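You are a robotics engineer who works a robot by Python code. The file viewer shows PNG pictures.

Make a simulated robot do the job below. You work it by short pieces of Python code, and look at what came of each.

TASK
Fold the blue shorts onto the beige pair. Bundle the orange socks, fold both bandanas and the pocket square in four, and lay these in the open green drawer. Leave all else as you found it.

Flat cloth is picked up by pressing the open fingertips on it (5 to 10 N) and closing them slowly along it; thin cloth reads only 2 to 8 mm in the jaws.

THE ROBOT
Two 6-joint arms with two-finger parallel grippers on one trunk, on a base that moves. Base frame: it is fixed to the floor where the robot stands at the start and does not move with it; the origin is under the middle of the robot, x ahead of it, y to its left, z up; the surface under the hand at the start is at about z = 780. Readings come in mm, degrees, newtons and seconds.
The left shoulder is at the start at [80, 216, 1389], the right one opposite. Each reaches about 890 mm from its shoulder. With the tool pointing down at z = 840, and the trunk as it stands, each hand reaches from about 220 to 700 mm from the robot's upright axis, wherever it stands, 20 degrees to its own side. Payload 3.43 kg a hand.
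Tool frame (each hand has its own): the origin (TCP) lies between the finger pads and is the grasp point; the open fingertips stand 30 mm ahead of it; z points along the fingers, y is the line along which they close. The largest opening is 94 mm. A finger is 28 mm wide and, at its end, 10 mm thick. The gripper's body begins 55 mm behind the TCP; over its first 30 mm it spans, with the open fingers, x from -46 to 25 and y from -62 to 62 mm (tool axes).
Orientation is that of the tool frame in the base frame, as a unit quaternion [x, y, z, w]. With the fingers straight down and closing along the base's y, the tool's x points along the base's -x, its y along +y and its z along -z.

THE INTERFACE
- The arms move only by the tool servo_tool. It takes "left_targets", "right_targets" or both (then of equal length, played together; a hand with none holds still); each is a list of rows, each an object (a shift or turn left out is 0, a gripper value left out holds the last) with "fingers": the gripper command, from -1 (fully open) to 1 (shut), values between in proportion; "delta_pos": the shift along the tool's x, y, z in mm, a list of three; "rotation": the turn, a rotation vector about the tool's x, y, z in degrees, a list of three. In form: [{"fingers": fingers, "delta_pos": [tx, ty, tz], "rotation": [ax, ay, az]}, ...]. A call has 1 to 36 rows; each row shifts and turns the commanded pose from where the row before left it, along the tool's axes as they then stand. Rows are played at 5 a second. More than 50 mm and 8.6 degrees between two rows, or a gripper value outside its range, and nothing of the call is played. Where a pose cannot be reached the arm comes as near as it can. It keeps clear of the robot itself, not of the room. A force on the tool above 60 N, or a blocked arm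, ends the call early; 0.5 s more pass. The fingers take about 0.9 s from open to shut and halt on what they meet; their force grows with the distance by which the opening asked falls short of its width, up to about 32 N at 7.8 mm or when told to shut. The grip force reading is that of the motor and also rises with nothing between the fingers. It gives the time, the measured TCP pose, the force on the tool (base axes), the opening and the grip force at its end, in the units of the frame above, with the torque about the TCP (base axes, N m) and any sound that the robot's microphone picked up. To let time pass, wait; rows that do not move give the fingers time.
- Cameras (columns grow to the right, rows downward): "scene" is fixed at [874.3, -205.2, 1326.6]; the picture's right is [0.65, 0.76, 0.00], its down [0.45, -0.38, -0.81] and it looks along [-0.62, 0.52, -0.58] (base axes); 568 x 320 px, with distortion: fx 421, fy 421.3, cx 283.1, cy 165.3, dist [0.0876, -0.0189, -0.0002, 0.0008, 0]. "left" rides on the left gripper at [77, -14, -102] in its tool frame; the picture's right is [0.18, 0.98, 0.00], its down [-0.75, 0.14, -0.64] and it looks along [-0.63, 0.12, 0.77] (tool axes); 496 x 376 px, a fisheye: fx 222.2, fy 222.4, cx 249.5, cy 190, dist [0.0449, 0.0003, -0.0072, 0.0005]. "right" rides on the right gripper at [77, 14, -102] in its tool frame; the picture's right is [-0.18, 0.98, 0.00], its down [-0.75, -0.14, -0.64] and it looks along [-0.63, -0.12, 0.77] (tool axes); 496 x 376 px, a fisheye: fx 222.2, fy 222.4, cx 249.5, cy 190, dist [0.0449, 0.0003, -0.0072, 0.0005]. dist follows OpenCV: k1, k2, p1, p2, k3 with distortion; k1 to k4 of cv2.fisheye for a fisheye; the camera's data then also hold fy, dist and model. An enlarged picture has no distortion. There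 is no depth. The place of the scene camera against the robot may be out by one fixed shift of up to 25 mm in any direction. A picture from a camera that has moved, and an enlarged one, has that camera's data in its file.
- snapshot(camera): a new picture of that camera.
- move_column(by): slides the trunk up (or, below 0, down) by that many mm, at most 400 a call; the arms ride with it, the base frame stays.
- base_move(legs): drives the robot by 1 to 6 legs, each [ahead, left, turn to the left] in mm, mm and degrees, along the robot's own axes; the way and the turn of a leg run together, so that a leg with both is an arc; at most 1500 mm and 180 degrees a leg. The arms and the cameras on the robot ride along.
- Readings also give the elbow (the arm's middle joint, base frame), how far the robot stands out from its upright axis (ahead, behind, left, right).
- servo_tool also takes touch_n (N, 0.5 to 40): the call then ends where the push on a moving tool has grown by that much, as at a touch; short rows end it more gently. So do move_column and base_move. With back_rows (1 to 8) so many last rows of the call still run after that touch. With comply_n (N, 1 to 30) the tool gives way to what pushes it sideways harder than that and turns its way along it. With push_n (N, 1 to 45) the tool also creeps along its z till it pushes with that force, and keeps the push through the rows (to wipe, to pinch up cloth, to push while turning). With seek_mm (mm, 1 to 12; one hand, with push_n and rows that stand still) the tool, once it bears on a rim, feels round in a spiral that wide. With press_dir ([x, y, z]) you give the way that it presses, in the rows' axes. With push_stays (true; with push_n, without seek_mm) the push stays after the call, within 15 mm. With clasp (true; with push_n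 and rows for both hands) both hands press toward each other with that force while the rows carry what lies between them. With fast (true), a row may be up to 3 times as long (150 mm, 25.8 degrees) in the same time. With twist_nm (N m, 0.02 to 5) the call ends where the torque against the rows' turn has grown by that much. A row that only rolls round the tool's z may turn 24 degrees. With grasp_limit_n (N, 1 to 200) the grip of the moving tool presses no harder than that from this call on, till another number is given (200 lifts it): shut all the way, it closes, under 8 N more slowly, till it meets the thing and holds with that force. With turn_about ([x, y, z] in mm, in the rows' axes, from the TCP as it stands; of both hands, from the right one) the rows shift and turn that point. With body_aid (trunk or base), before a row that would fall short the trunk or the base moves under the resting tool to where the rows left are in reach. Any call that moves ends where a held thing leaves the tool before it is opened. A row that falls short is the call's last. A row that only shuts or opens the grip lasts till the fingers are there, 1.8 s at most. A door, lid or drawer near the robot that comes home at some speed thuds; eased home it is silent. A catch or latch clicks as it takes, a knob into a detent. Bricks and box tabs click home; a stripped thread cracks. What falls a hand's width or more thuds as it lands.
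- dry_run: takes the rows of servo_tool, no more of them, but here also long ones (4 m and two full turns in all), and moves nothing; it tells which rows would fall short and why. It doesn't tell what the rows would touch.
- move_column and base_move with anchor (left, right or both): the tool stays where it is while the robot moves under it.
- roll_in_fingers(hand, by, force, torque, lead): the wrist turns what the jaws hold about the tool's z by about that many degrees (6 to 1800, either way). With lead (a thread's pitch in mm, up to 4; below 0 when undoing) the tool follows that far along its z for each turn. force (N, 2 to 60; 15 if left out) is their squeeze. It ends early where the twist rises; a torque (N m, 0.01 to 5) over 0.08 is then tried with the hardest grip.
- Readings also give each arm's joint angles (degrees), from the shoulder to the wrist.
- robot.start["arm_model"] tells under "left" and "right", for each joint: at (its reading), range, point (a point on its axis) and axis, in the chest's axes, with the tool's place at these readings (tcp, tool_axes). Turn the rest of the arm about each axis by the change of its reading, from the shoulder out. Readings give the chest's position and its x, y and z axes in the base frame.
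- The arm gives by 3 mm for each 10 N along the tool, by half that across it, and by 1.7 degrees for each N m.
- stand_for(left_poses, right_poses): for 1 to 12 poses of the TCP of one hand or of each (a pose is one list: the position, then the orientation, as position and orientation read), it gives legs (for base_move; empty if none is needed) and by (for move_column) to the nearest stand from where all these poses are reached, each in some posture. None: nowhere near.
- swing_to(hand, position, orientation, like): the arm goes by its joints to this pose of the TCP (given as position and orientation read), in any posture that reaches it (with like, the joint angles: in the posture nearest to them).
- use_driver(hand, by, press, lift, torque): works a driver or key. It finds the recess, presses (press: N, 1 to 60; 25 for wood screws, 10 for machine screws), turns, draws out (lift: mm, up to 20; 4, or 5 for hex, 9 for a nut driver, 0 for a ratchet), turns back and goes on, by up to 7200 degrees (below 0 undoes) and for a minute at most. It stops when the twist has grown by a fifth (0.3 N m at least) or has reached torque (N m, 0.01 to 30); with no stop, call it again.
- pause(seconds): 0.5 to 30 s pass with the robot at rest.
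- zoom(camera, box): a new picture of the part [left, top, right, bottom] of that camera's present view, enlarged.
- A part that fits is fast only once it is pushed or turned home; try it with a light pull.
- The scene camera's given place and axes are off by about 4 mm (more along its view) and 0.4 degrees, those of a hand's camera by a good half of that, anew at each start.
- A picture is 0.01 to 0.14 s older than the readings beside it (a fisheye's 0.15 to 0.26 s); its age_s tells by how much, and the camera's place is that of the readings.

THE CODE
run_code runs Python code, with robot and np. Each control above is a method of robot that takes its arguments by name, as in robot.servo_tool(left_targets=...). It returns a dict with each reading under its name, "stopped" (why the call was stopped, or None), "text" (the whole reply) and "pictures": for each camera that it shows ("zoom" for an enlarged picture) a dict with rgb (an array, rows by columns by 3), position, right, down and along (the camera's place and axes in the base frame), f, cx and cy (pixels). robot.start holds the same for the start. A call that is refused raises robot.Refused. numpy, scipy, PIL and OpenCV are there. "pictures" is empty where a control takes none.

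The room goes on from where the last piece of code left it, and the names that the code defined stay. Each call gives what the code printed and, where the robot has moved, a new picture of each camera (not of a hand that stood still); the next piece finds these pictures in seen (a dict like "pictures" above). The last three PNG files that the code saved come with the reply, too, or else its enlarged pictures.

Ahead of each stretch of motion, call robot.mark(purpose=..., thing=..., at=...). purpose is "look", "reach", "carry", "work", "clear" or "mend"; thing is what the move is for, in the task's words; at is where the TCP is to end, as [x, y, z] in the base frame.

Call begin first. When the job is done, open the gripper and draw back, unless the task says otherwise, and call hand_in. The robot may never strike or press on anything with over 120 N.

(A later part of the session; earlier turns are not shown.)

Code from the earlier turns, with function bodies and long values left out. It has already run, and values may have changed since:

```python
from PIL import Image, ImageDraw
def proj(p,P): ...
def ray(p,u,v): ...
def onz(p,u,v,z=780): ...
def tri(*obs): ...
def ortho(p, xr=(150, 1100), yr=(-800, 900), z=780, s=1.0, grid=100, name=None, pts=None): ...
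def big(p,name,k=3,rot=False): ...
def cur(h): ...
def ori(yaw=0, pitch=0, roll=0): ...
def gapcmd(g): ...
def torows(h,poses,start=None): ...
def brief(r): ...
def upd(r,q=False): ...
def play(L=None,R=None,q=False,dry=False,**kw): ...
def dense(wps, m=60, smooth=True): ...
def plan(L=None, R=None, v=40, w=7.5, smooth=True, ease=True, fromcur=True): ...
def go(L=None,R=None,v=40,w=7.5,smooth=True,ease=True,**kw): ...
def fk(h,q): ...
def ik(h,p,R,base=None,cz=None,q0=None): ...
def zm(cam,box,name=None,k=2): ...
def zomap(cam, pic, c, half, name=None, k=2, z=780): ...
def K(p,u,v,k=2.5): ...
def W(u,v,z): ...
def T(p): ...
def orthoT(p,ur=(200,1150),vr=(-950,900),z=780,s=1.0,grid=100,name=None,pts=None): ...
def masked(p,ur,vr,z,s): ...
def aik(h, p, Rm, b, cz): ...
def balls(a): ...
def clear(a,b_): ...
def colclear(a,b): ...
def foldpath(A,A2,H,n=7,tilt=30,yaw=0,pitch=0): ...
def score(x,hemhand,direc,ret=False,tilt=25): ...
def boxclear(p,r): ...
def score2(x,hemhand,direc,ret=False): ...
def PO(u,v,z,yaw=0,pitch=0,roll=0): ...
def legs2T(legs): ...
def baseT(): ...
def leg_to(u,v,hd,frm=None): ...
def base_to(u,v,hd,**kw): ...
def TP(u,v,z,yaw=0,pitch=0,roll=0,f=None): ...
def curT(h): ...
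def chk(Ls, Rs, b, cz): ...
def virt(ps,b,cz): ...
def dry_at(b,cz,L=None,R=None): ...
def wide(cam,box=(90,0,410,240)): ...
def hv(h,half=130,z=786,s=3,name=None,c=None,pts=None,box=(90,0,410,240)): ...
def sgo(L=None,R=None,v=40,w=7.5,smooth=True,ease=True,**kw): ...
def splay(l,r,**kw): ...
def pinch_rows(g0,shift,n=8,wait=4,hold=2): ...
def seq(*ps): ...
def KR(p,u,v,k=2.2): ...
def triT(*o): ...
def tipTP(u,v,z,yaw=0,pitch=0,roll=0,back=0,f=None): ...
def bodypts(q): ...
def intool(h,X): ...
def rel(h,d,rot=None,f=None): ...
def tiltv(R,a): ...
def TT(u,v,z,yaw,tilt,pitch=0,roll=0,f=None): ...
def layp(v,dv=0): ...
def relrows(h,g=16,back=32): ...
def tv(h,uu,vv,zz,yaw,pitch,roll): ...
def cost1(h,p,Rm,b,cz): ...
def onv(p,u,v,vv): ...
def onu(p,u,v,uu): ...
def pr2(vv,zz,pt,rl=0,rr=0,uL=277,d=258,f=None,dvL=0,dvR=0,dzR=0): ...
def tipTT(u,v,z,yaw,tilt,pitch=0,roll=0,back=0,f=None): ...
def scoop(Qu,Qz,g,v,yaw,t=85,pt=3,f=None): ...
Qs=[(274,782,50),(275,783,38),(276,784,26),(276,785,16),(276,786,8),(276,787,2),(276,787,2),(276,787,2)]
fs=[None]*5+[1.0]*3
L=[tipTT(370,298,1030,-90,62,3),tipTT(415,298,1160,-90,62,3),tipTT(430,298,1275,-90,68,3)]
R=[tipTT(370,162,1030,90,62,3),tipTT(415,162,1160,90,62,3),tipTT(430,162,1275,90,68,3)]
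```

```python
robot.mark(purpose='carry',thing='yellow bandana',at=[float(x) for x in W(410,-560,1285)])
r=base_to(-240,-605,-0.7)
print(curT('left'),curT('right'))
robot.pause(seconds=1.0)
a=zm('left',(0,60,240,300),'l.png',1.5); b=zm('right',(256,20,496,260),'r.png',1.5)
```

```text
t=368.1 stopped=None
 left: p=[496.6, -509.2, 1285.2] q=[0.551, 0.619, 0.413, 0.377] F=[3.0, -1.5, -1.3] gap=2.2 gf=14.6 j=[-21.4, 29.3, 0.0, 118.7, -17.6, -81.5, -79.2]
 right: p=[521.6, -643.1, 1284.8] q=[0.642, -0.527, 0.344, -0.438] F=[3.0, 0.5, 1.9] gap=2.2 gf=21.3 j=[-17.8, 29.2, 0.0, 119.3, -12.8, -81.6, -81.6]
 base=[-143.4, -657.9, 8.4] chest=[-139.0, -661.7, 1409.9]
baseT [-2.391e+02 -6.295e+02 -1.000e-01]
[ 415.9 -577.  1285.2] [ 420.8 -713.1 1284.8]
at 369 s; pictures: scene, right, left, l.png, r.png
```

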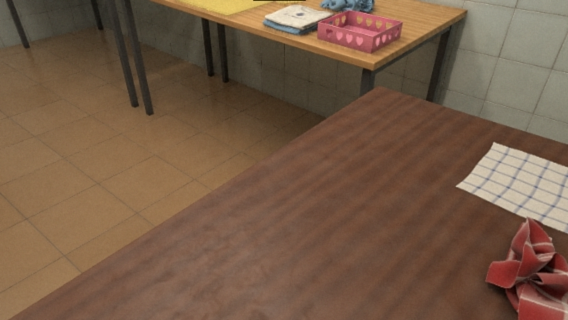

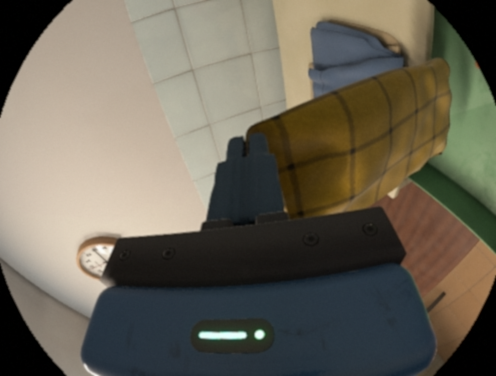

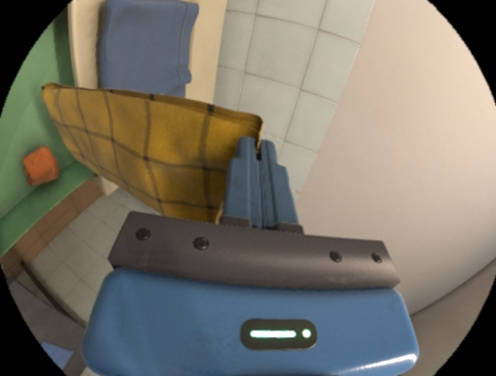

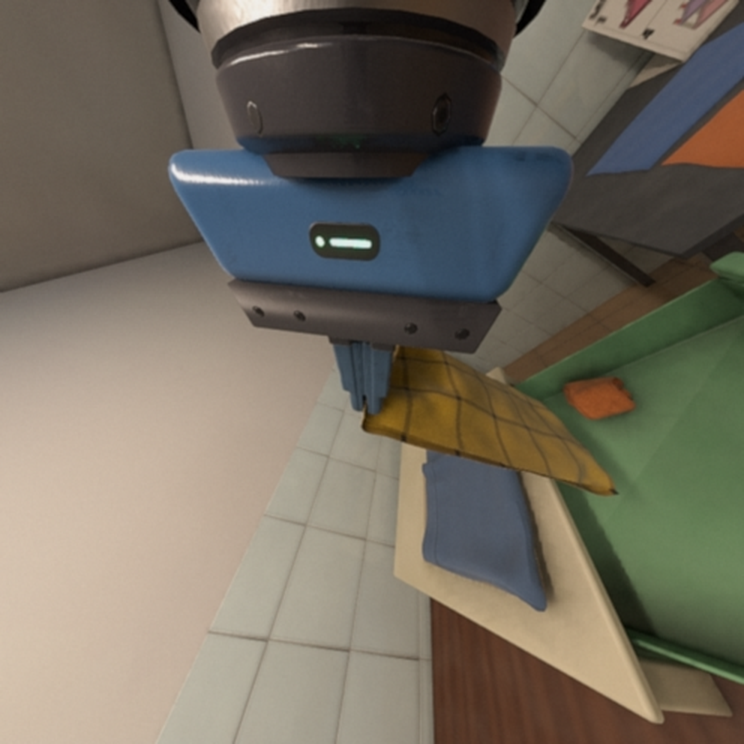

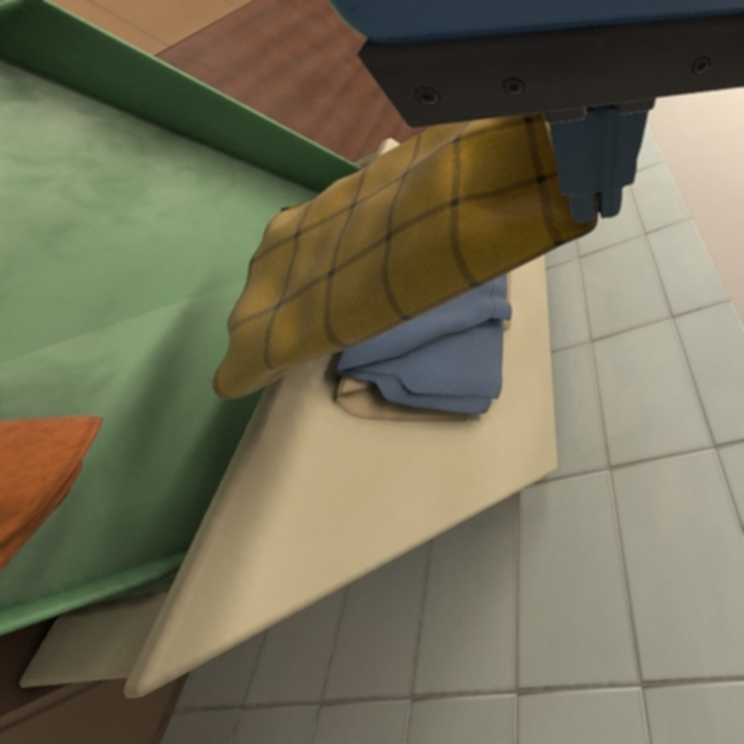

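```python
a=zm('left',(0,40,170,300)); b=zm('right',(340,0,496,260))
def pair(z,name,ur=(180,600),vr=(-880,-400),s=1.3,pa=None,pb=None):
    orthoT(pa or a,ur,vr,z=z,s=s,grid=50,name='t1.png'); orthoT(pb or b,ur,vr,z=z,s=s,grid=50,name='t2.png')
    i1,i2=Image.open('t1.png'),Image.open('t2.png'); im=Image.new('RGB',(i1.width*2+6,i1.height)); im.paste(i1,(0,0)); im.paste(i2,(i1.width+6,0)); im.save(name)
    import os; os.remove('t1.png'); os.remove('t2.png')
pair(807,'f.png'); pair(908,'rim.png'); pair(943,'top.png')
```

```text
at 369 s; pictures: f.png, rim.png, top.png
```

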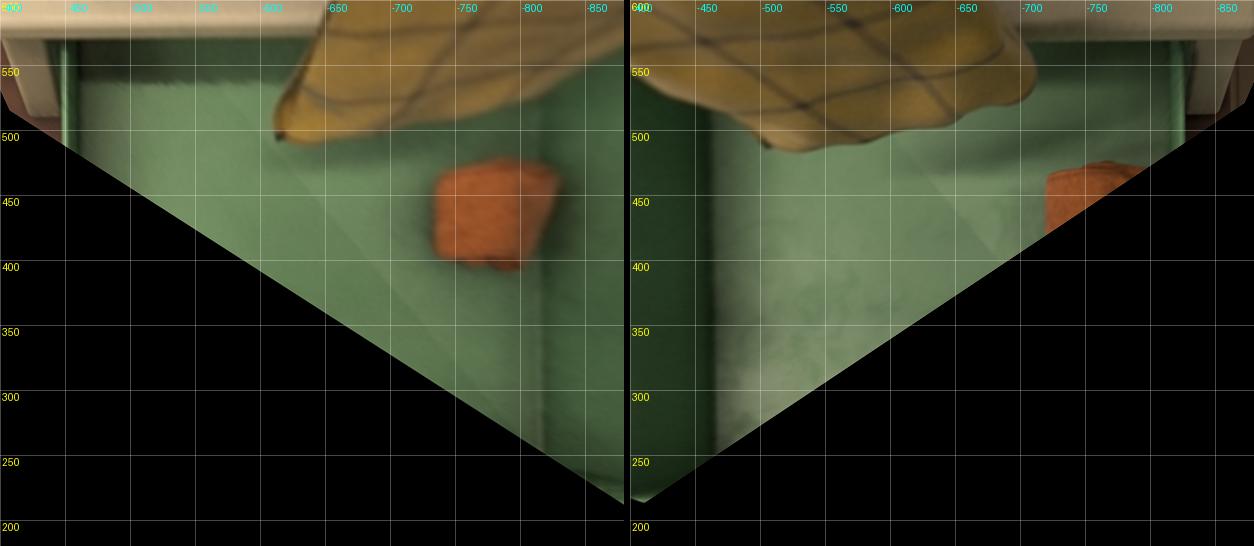

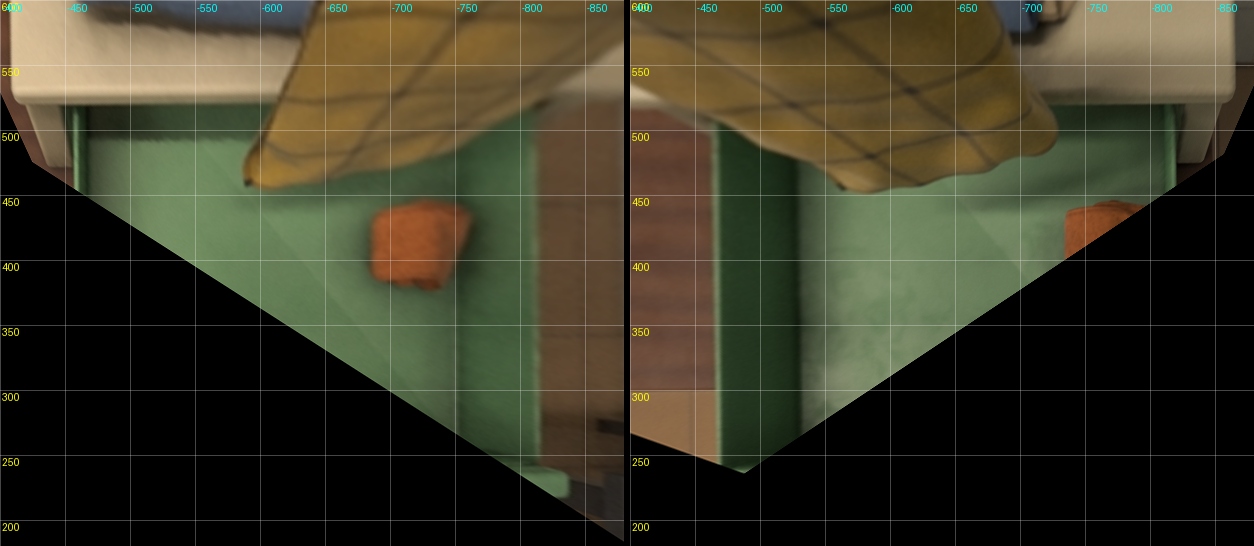

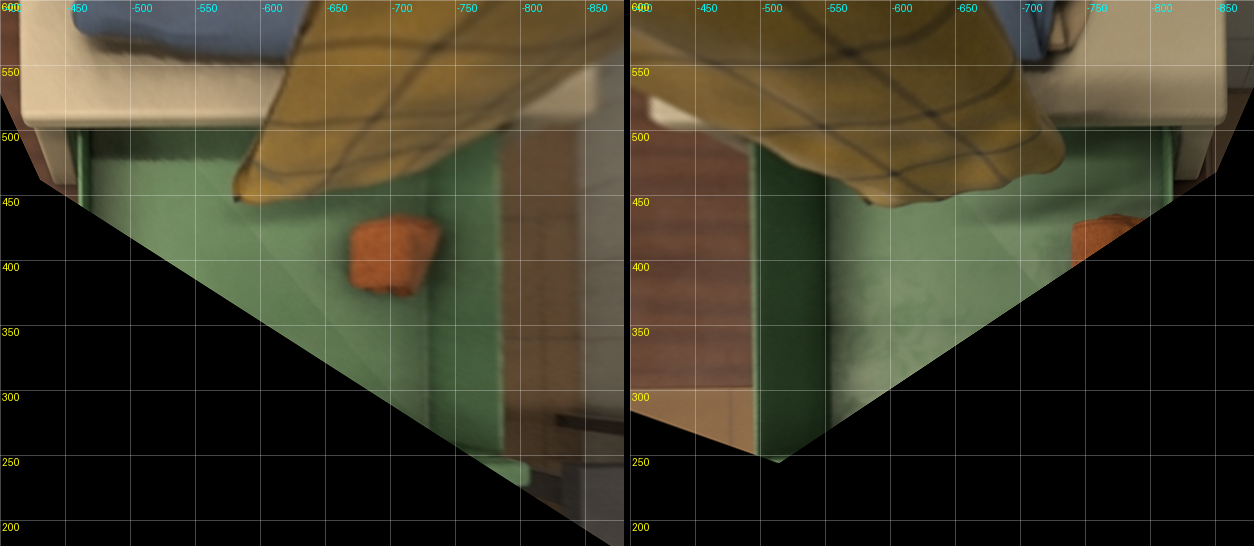

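```python
def pd(u,z,t,vL=-562,d=136,pt=2,f=None,duR=0,dzR=0):
    return tipTT(u,vL,z,-90,t,pt,f=f),tipTT(u+duR,vL-d,z+dzR,90,t,pt,f=f)
P=[pd(462,1220,62),pd(478,1152,56),pd(425,1127,52),pd(340,1072,44),pd(257,968,32)]
P2=[pd(330,938,26),pd(390,878,20),pd(428,820,15)]
chk([p[0] for p in P+P2],[p[1] for p in P+P2],baseT(),1410)
l,r_=plan([p[0] for p in P+P2],[p[1] for p in P+P2],40,8); play(l,r_,dry=True)
```

```text
L [ 435.5 -561.  1234.1] [-19.  34. 106.  80.] vio 0 R [ 435.5 -699.  1234.1] [ 19.  34. 106.  80.] vio 0 arm-arm 7 col 124 box 174
L [ 453.1 -561.  1168.8] [-17.  33.  98.  76.] vio 0 R [ 453.1 -699.  1168.8] [18. 33. 98. 76.] vio 0 arm-arm 7 col 123 box 174
L [ 401.4 -561.  1145.5] [-19.  27. 106.  82.] vio 0 R [ 401.4 -699.  1145.5] [ 19.  27. 106.  82.] vio 0 arm-arm 7 col 102 box 183
L [ 319.2 -561.  1093.6] [-23.  16. 115.  89.] vio 0 R [ 319.2 -699.  1093.6] [ 23.  16. 115.  89.] vio 0 arm-arm 7 col 72 box 172
L [ 241.1 -561.   993.4] [-26.   4. 115.  89.] vio 0 R [ 241.1 -699.   993.4] [ 26.   4. 114.  89.] vio 0 arm-arm 7 col 59 box 83
L [ 316.9 -561.   964.9] [-20.  16.  96.  87.] vio 0 R [ 316.9 -699.   964.9] [20. 17. 96. 87.] vio 0 arm-arm 7 col 77 box 59
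L [ 379.7 -561.   906.2] [-17.  28.  71.  79.] vio 0 R [ 379.7 -699.   906.2] [17. 28. 71. 79.] vio 0 arm-arm 7 col 110 box 4
L [ 420.2 -561.   849. ] [-15.  40.  41.  66.] vio 0 R [ 420.2 -699.   849. ] [15. 41. 40. 66.] vio 0 arm-arm 7 col 151 box -48
every row is in reach
at 369 s; pictures: scene
```

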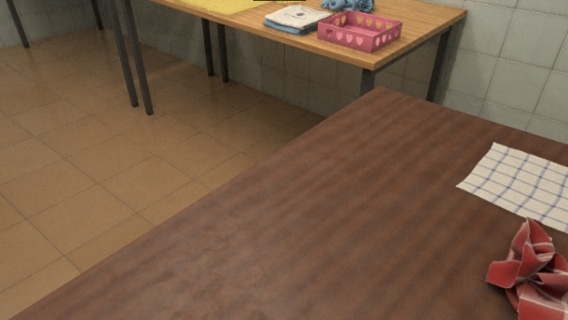

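```python
robot.mark(purpose='work',thing='yellow bandana',at=[float(x) for x in P[-1][0][0]])
r=sgo([p[0] for p in P[:2]],[p[1] for p in P[:2]],v=20,q=True)
r=sgo([p[0] for p in P[2:]],[p[1] for p in P[2:]],v=20)
a=zm('left',(60,0,300,240),'l.png',1.4); b=zm('right',(200,0,440,240),'r.png',1.4)
pair(811,'f.png',ur=(200,540),vr=(-800,-460),s=1.8)
```

```text
t=375.2 stopped=None
 left: p=[319.7, -518.8, 995.0] q=[0.632, 0.725, 0.195, 0.19] F=[3.3, -0.5, -0.4] gap=2.2 gf=14.4 j=[-25.4, -2.1, 0.0, 121.4, -11.1, -89.5, -68.0]
 right: p=[342.4, -655.0, 992.7] q=[0.73, -0.624, 0.169, -0.222] F=[2.2, 0.2, 0.6] gap=2.2 gf=21.6 j=[-26.2, -2.0, 0.0, 120.6, -11.8, -88.1, -67.2]
 base=[-143.4, -657.5, 8.4] chest=[-139.6, -659.1, 1409.9]
 left joints allow a turn about the tool's z of: [100.0, -240.0] | right joints allow a turn about the tool's z of: [240.0, -100.0]
at 376 s; pictures: scene, right, left, l.png, r.png, f.png
```

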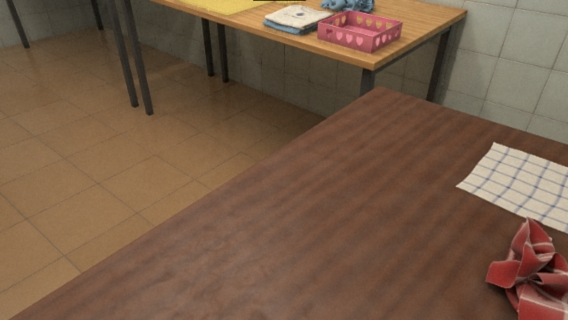

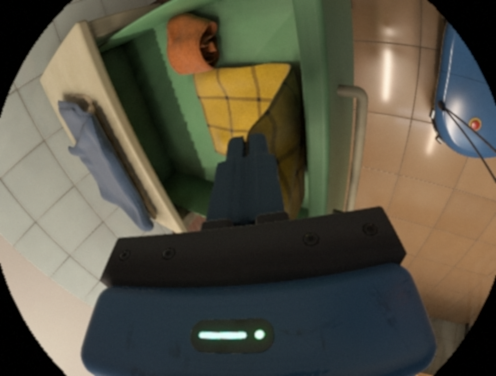

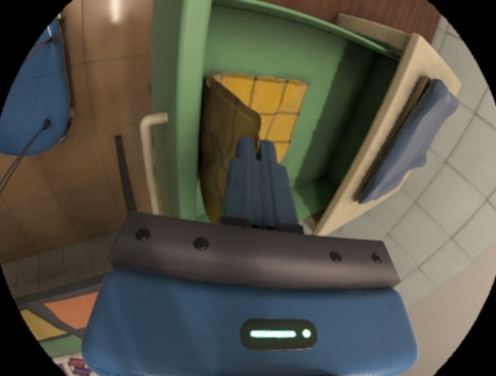

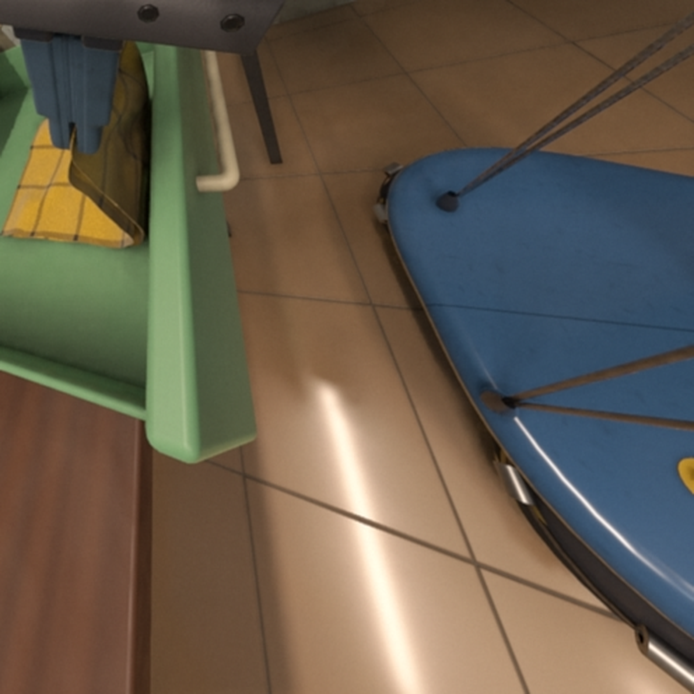

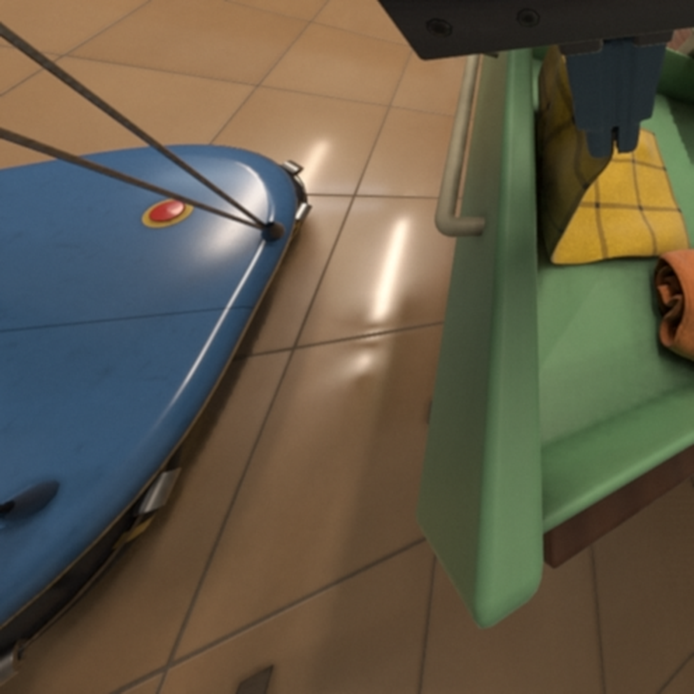

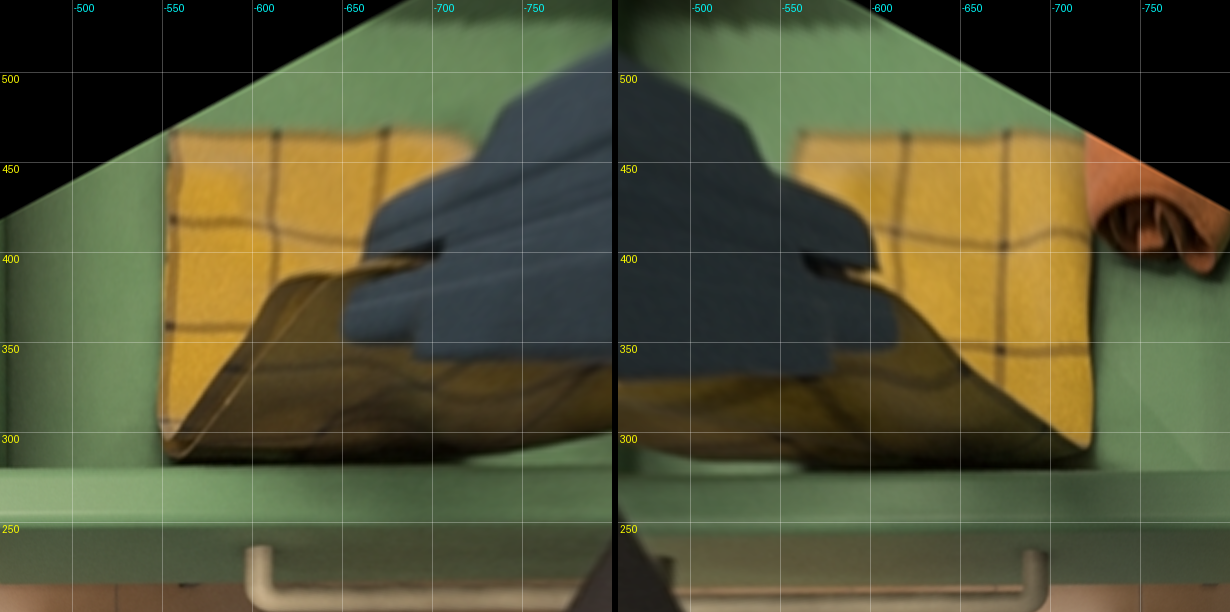

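```python
P2=[pd(335,942,28,vL=-564),pd(405,888,25,vL=-566),pd(442,842,24,vL=-567),pd(453,824,24,vL=-567)]
r=sgo([p[0] for p in P2],[p[1] for p in P2],v=18,touch_n=None) if False else sgo([p[0] for p in P2],[p[1] for p in P2],v=18)
a=zm('left',(130,20,370,260),'l.png',1.4); b=zm('right',(130,20,370,260),'r.png',1.4)
```

```text
t=379.4 stopped=None
 left: p=[520.4, -494.1, 852.4] q=[0.642, 0.738, 0.148, 0.148] F=[1.9, -0.3, -0.8] gap=2.2 gf=14.6 j=[-15.5, 32.1, 0.0, 49.4, -5.3, -57.9, -73.1]
 right: p=[539.3, -631.4, 851.6] q=[0.743, -0.637, 0.122, -0.166] F=[2.2, -0.2, 0.8] gap=2.2 gf=20.8 j=[-15.0, 31.8, 0.0, 49.9, -4.8, -58.4, -73.8]
 base=[-143.4, -657.5, 8.4] chest=[-139.8, -659.1, 1409.9]
 left joints allow a turn about the tool's z of: [100.0, -240.0] | right joints allow a turn about the tool's z of: [240.0, -90.0]
at 379 s; pictures: scene, right, left, l.png, r.png
```

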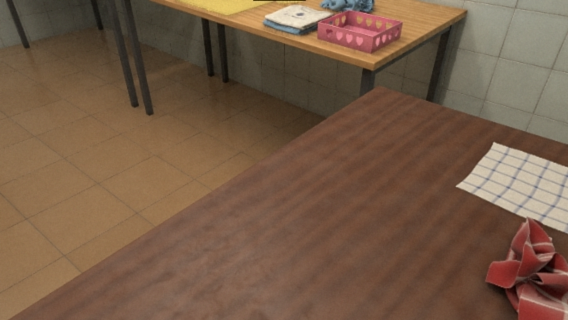

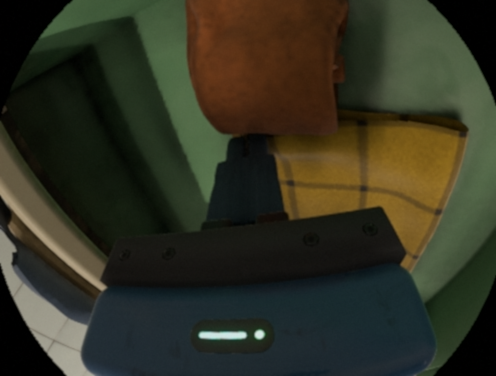

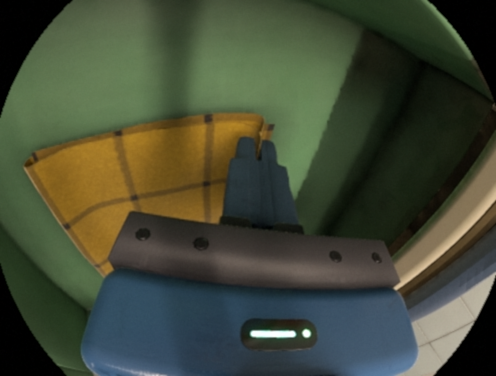

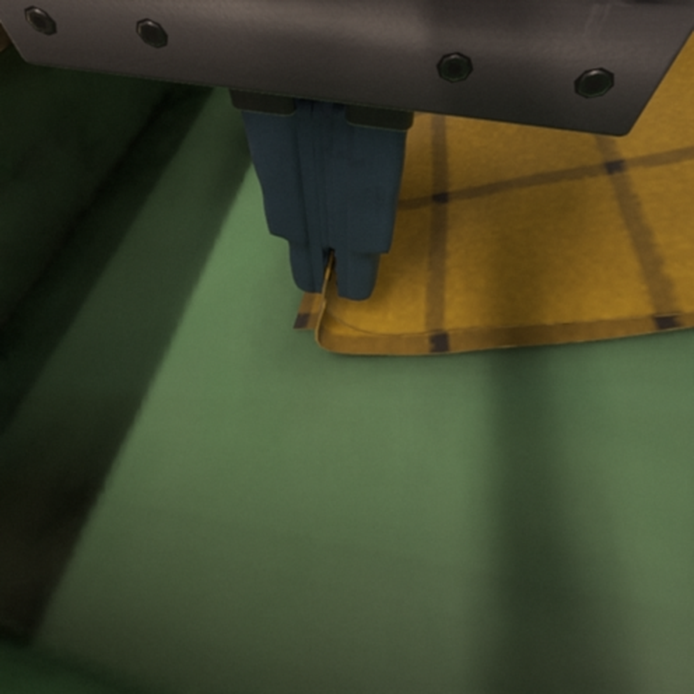

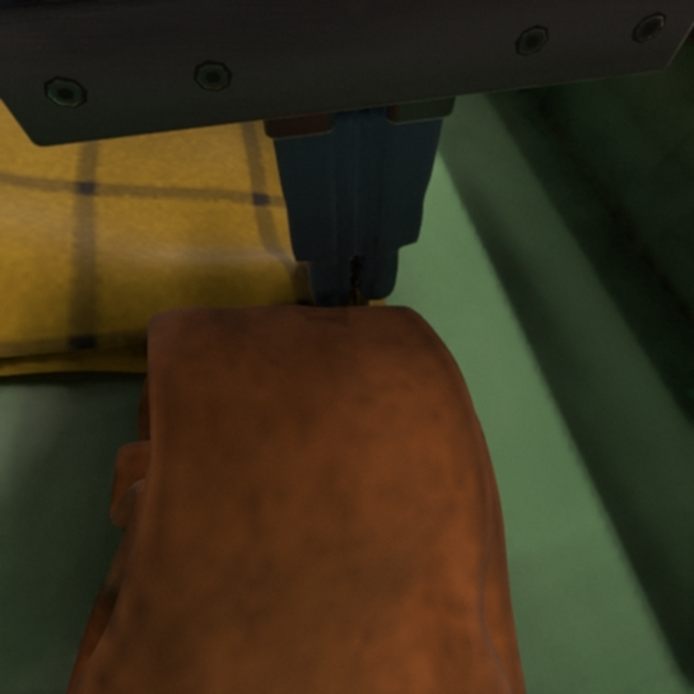

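```python
robot.mark(purpose='clear',thing='yellow bandana',at=[float(x) for x in W(400,-567,1010)])
n_=np.array([np.cos(np.radians(24)),np.sin(np.radians(24))])
def pdo(g,du=0,dz=0,t=24): return pd(452+n_[0]*g/2+du,822+n_[1]*g/2+dz,t,vL=-567,f=gapcmd(g))
rows=[pdo(10),pdo(20),pdo(26),pdo(26),pdo(26,0,8),pdo(26,-1,22),pdo(26,-5,45),pdo(26,-14,75,26),pdo(26,-35,110,28),pdo(26,-70,140,30),pdo(26,-100,160,32),pdo(26,-115,170,32)]
r=splay([p[0] for p in rows],[p[1] for p in rows])
a=zm('left',(130,20,370,260),'l.png',1.4); b=zm('right',(130,20,370,260),'r.png',1.4)
pair(815,'f.png',ur=(230,540),vr=(-800,-480),s=1.8)
```

```text
t=382.3 stopped=None
 left: p=[413.4, -510.9, 1022.2] q=[0.631, 0.725, 0.198, 0.192] F=[2.5, 0.9, -1.3] gap=26.2 gf=0.0 j=[-20.6, 12.5, 0.0, 108.5, -8.9, -90.2, -72.2]
 right: p=[432.9, -647.9, 1021.2] q=[0.733, -0.621, 0.168, -0.222] F=[2.8, -1.1, 0.7] gap=26.2 gf=0.2 j=[-19.7, 11.8, 0.0, 109.2, -8.2, -89.6, -73.6]
 base=[-143.4, -657.5, 8.4] chest=[-139.1, -659.1, 1409.9]
 left joints allow a turn about the tool's z of: [100.0, -240.0] | right joints allow a turn about the tool's z of: [240.0, -90.0]
at 382 s; pictures: scene, right, left, l.png, r.png, f.png
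```

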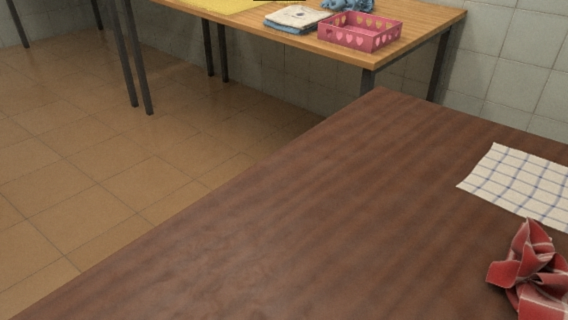

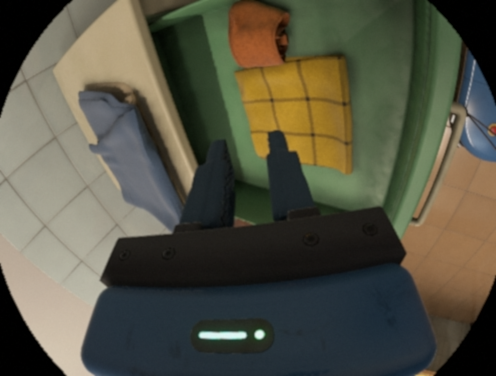

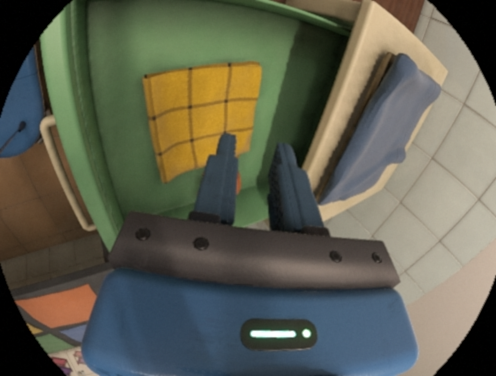

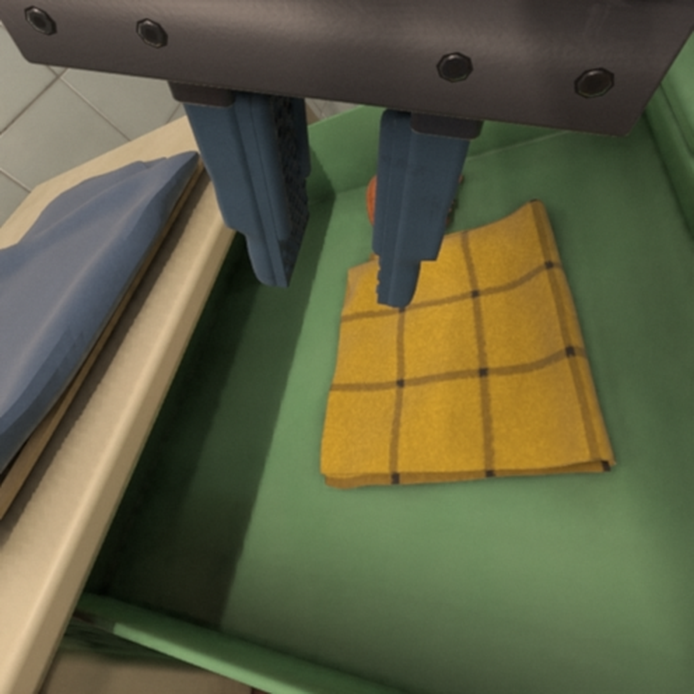

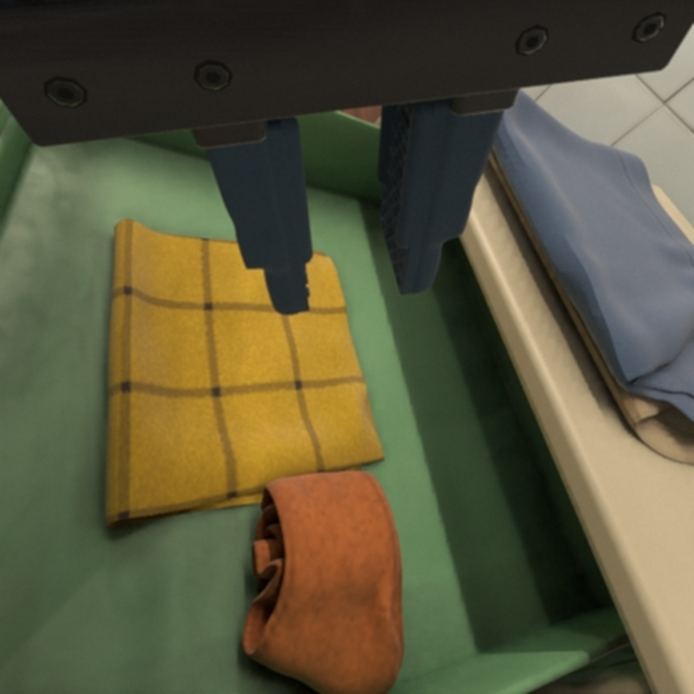

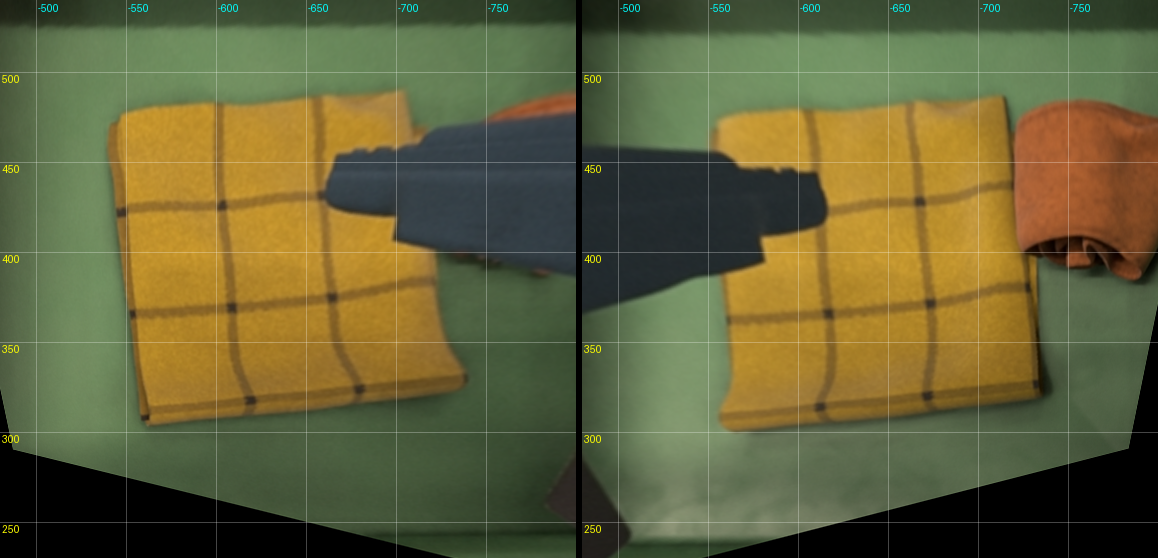

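```python
s1=zm('scene',(468,205,568,320),'s.png',2.4)
sc=robot.snapshot(camera='scene')['pictures']['scene']
s0=zm('scene',(440,130,568,320)); orthoT(s0,(620,1000),(60,680),z=782,s=1.6,grid=50,name='s2.png')
```

```text
at 382 s; pictures: s.png, s2.png
```

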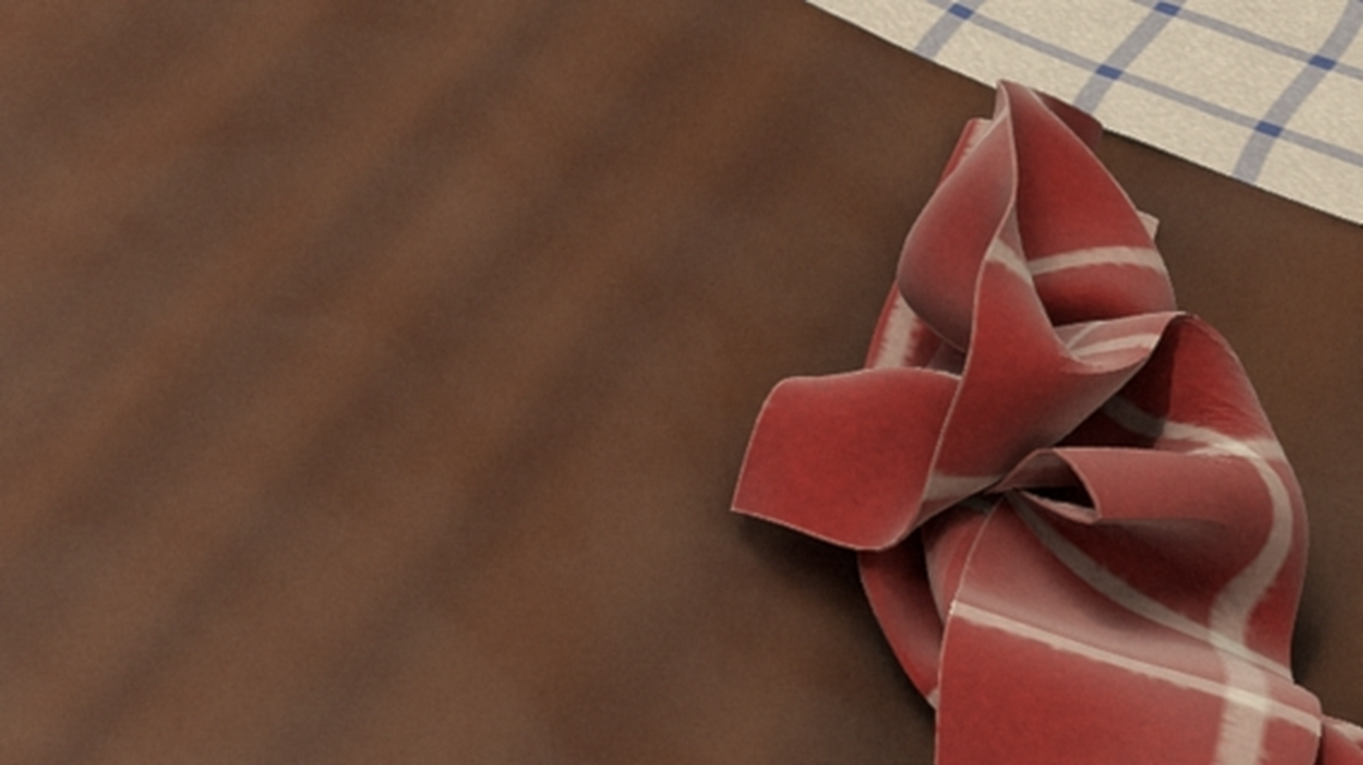

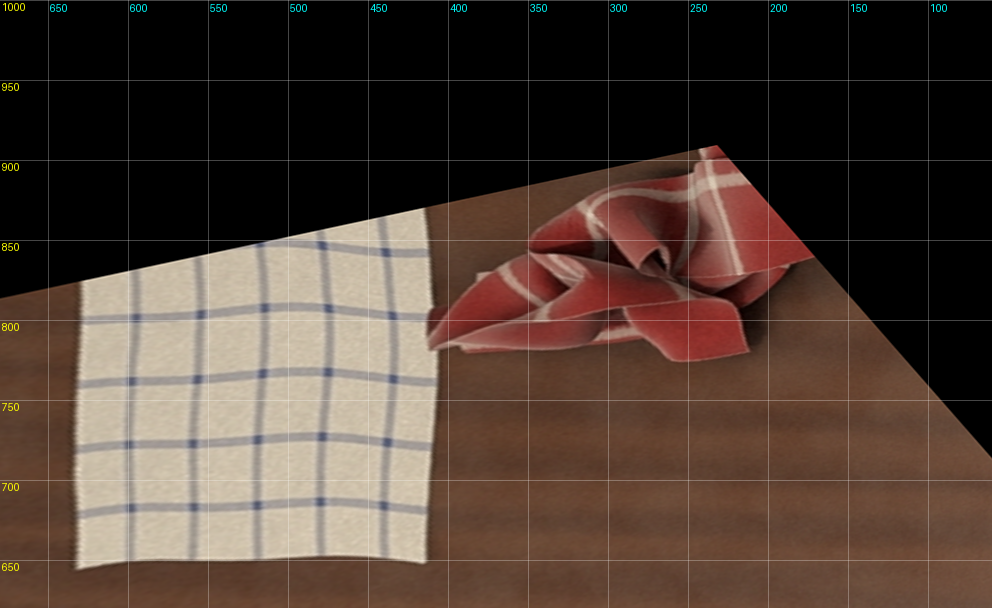

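```python
robot.mark(purpose='reach',thing='red bandana',at=[float(x) for x in W(690,300,1020)])
b0=baseT()
legs=[leg_to(-130,-150,0),leg_to(105,245,0,frm=(-130,-150,0))]
r=upd(robot.base_move(legs=legs)); print(baseT(),curT('left'),curT('right'))
pl=robot.snapshot(camera='left')['pictures']['left']; pr=robot.snapshot(camera='right')['pictures']['right']
a=zomap('left',pl,W(850,265,800),150,'l.png',1.8); b=zomap('right',pr,W(850,265,800),150,'r.png',1.8)
```

```text
t=388.0 stopped=None
 left: p=[619.6, 405.6, 1021.6] q=[0.622, 0.733, 0.199, 0.19] F=[3.1, -0.9, 0.2] gap=26.2 gf=0.1 j=[-20.6, 12.5, 0.0, 108.6, -8.9, -90.1, -72.3]
 right: p=[643.3, 268.9, 1021.4] q=[0.74, -0.613, 0.165, -0.223] F=[2.4, -0.1, 2.1] gap=26.2 gf=0.0 j=[-19.6, 12.0, 0.0, 109.1, -8.2, -89.7, -73.6]
 base=[68.2, 244.4, 10.0] chest=[71.0, 244.6, 1409.9]
[103.6 231.6   1.5] [ 672.7  309.6 1021.6] [ 676.   170.9 1021.4]
at 388 s; pictures: scene, right, left, l.png, r.png
```

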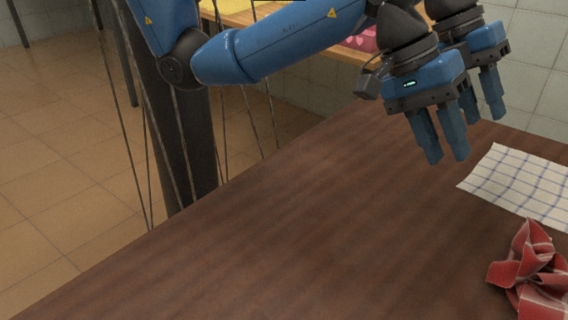

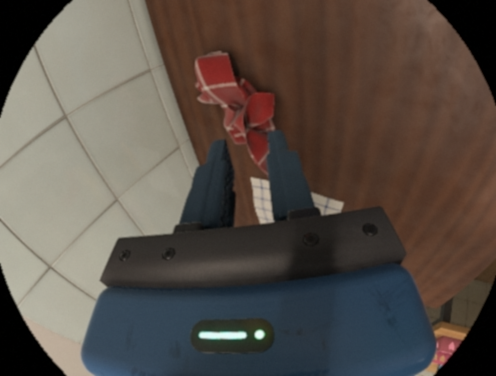

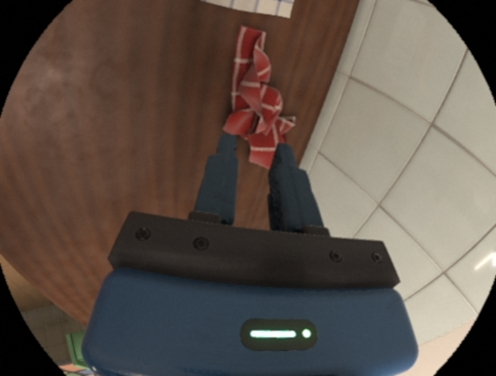

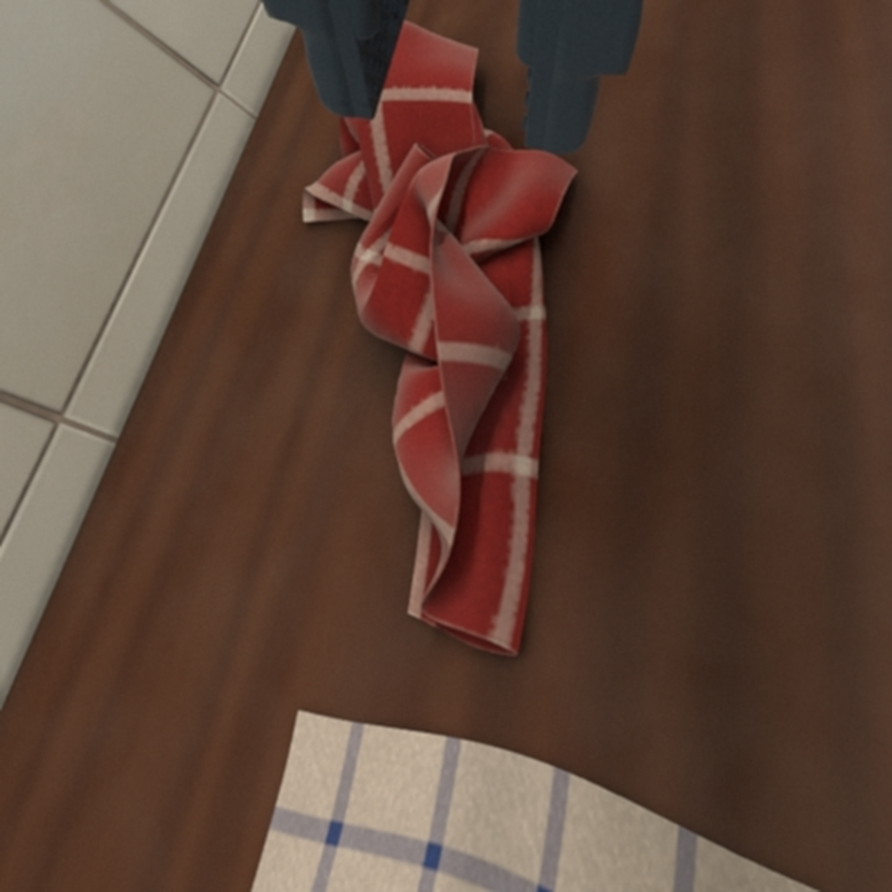

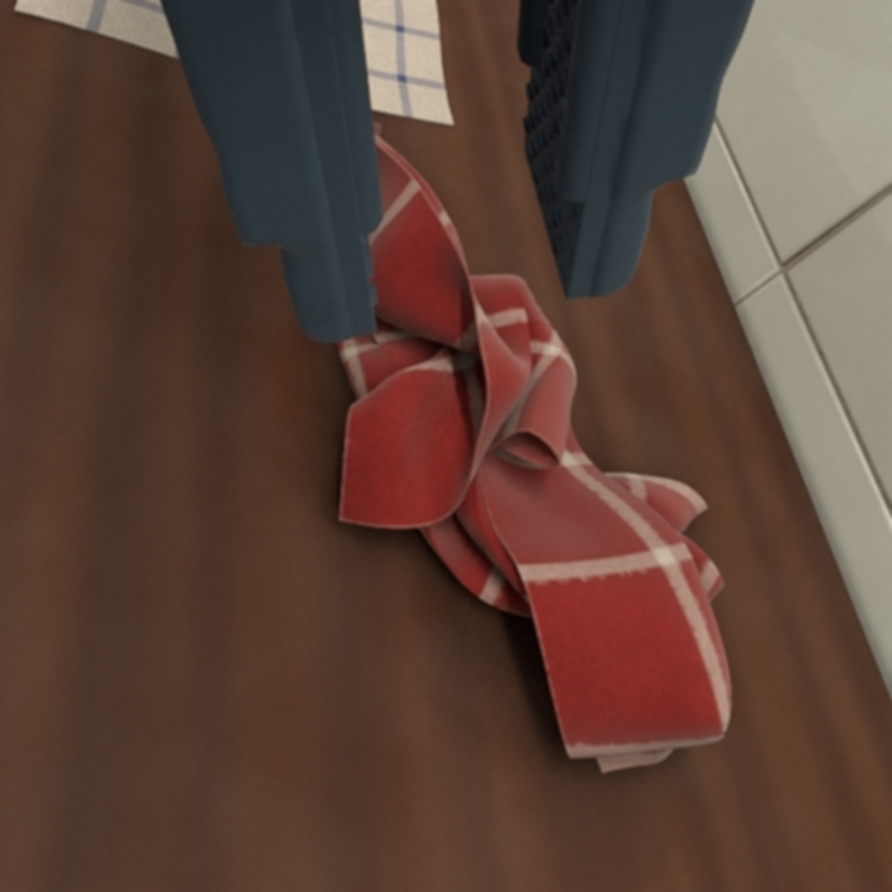

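```python
k=1.8
print('A',triT(KR(a,577,172,k),KR(b,340,521,k),K(s1,732,511,2.4)))
print('A ab-knee',triT(KR(a,552,228,k),KR(b,350,405,k),K(s1,780,381,2.4)))
print('B',triT(KR(a,477,48,k),KR(b,569,757,k)))
print('B stripe on plain edge',triT(KR(a,472,97,k),KR(b,524,572,k),K(s1,953,609,2.4)))
print('B cross',triT(KR(a,378,96,k),KR(b,665,556,k),K(s1,1245,700,2.4)))
print('B end edge',triT(KR(a,405,20,k),KR(b,724,737,k)))
a2=zomap('left',pl,W(820,200,800),75,'l.png',1.8); b2=zomap('right',pr,W(830,190,800),85,'r.png',1.8)
```

```text
A (array([781.9, 210.5, 784.7]), array([1.9, 1.2, 1.6]))
A ab-knee (array([779.9, 244.4, 800.1]), array([3.7, 1.4, 4.6]))
B (array([849.2, 136.2, 799.5]), array([1.2, 1.2]))
B stripe on plain edge (array([829.9, 183.1, 817.6]), array([1.1, 1.6, 1.7]))
B cross (array([881.1, 184.4, 831.7]), array([0.9, 1.5, 1.3]))
B end edge (array([882.6, 132.2, 831.6]), array([1.3, 1.3]))
at 388 s; pictures: l.png, r.png
```

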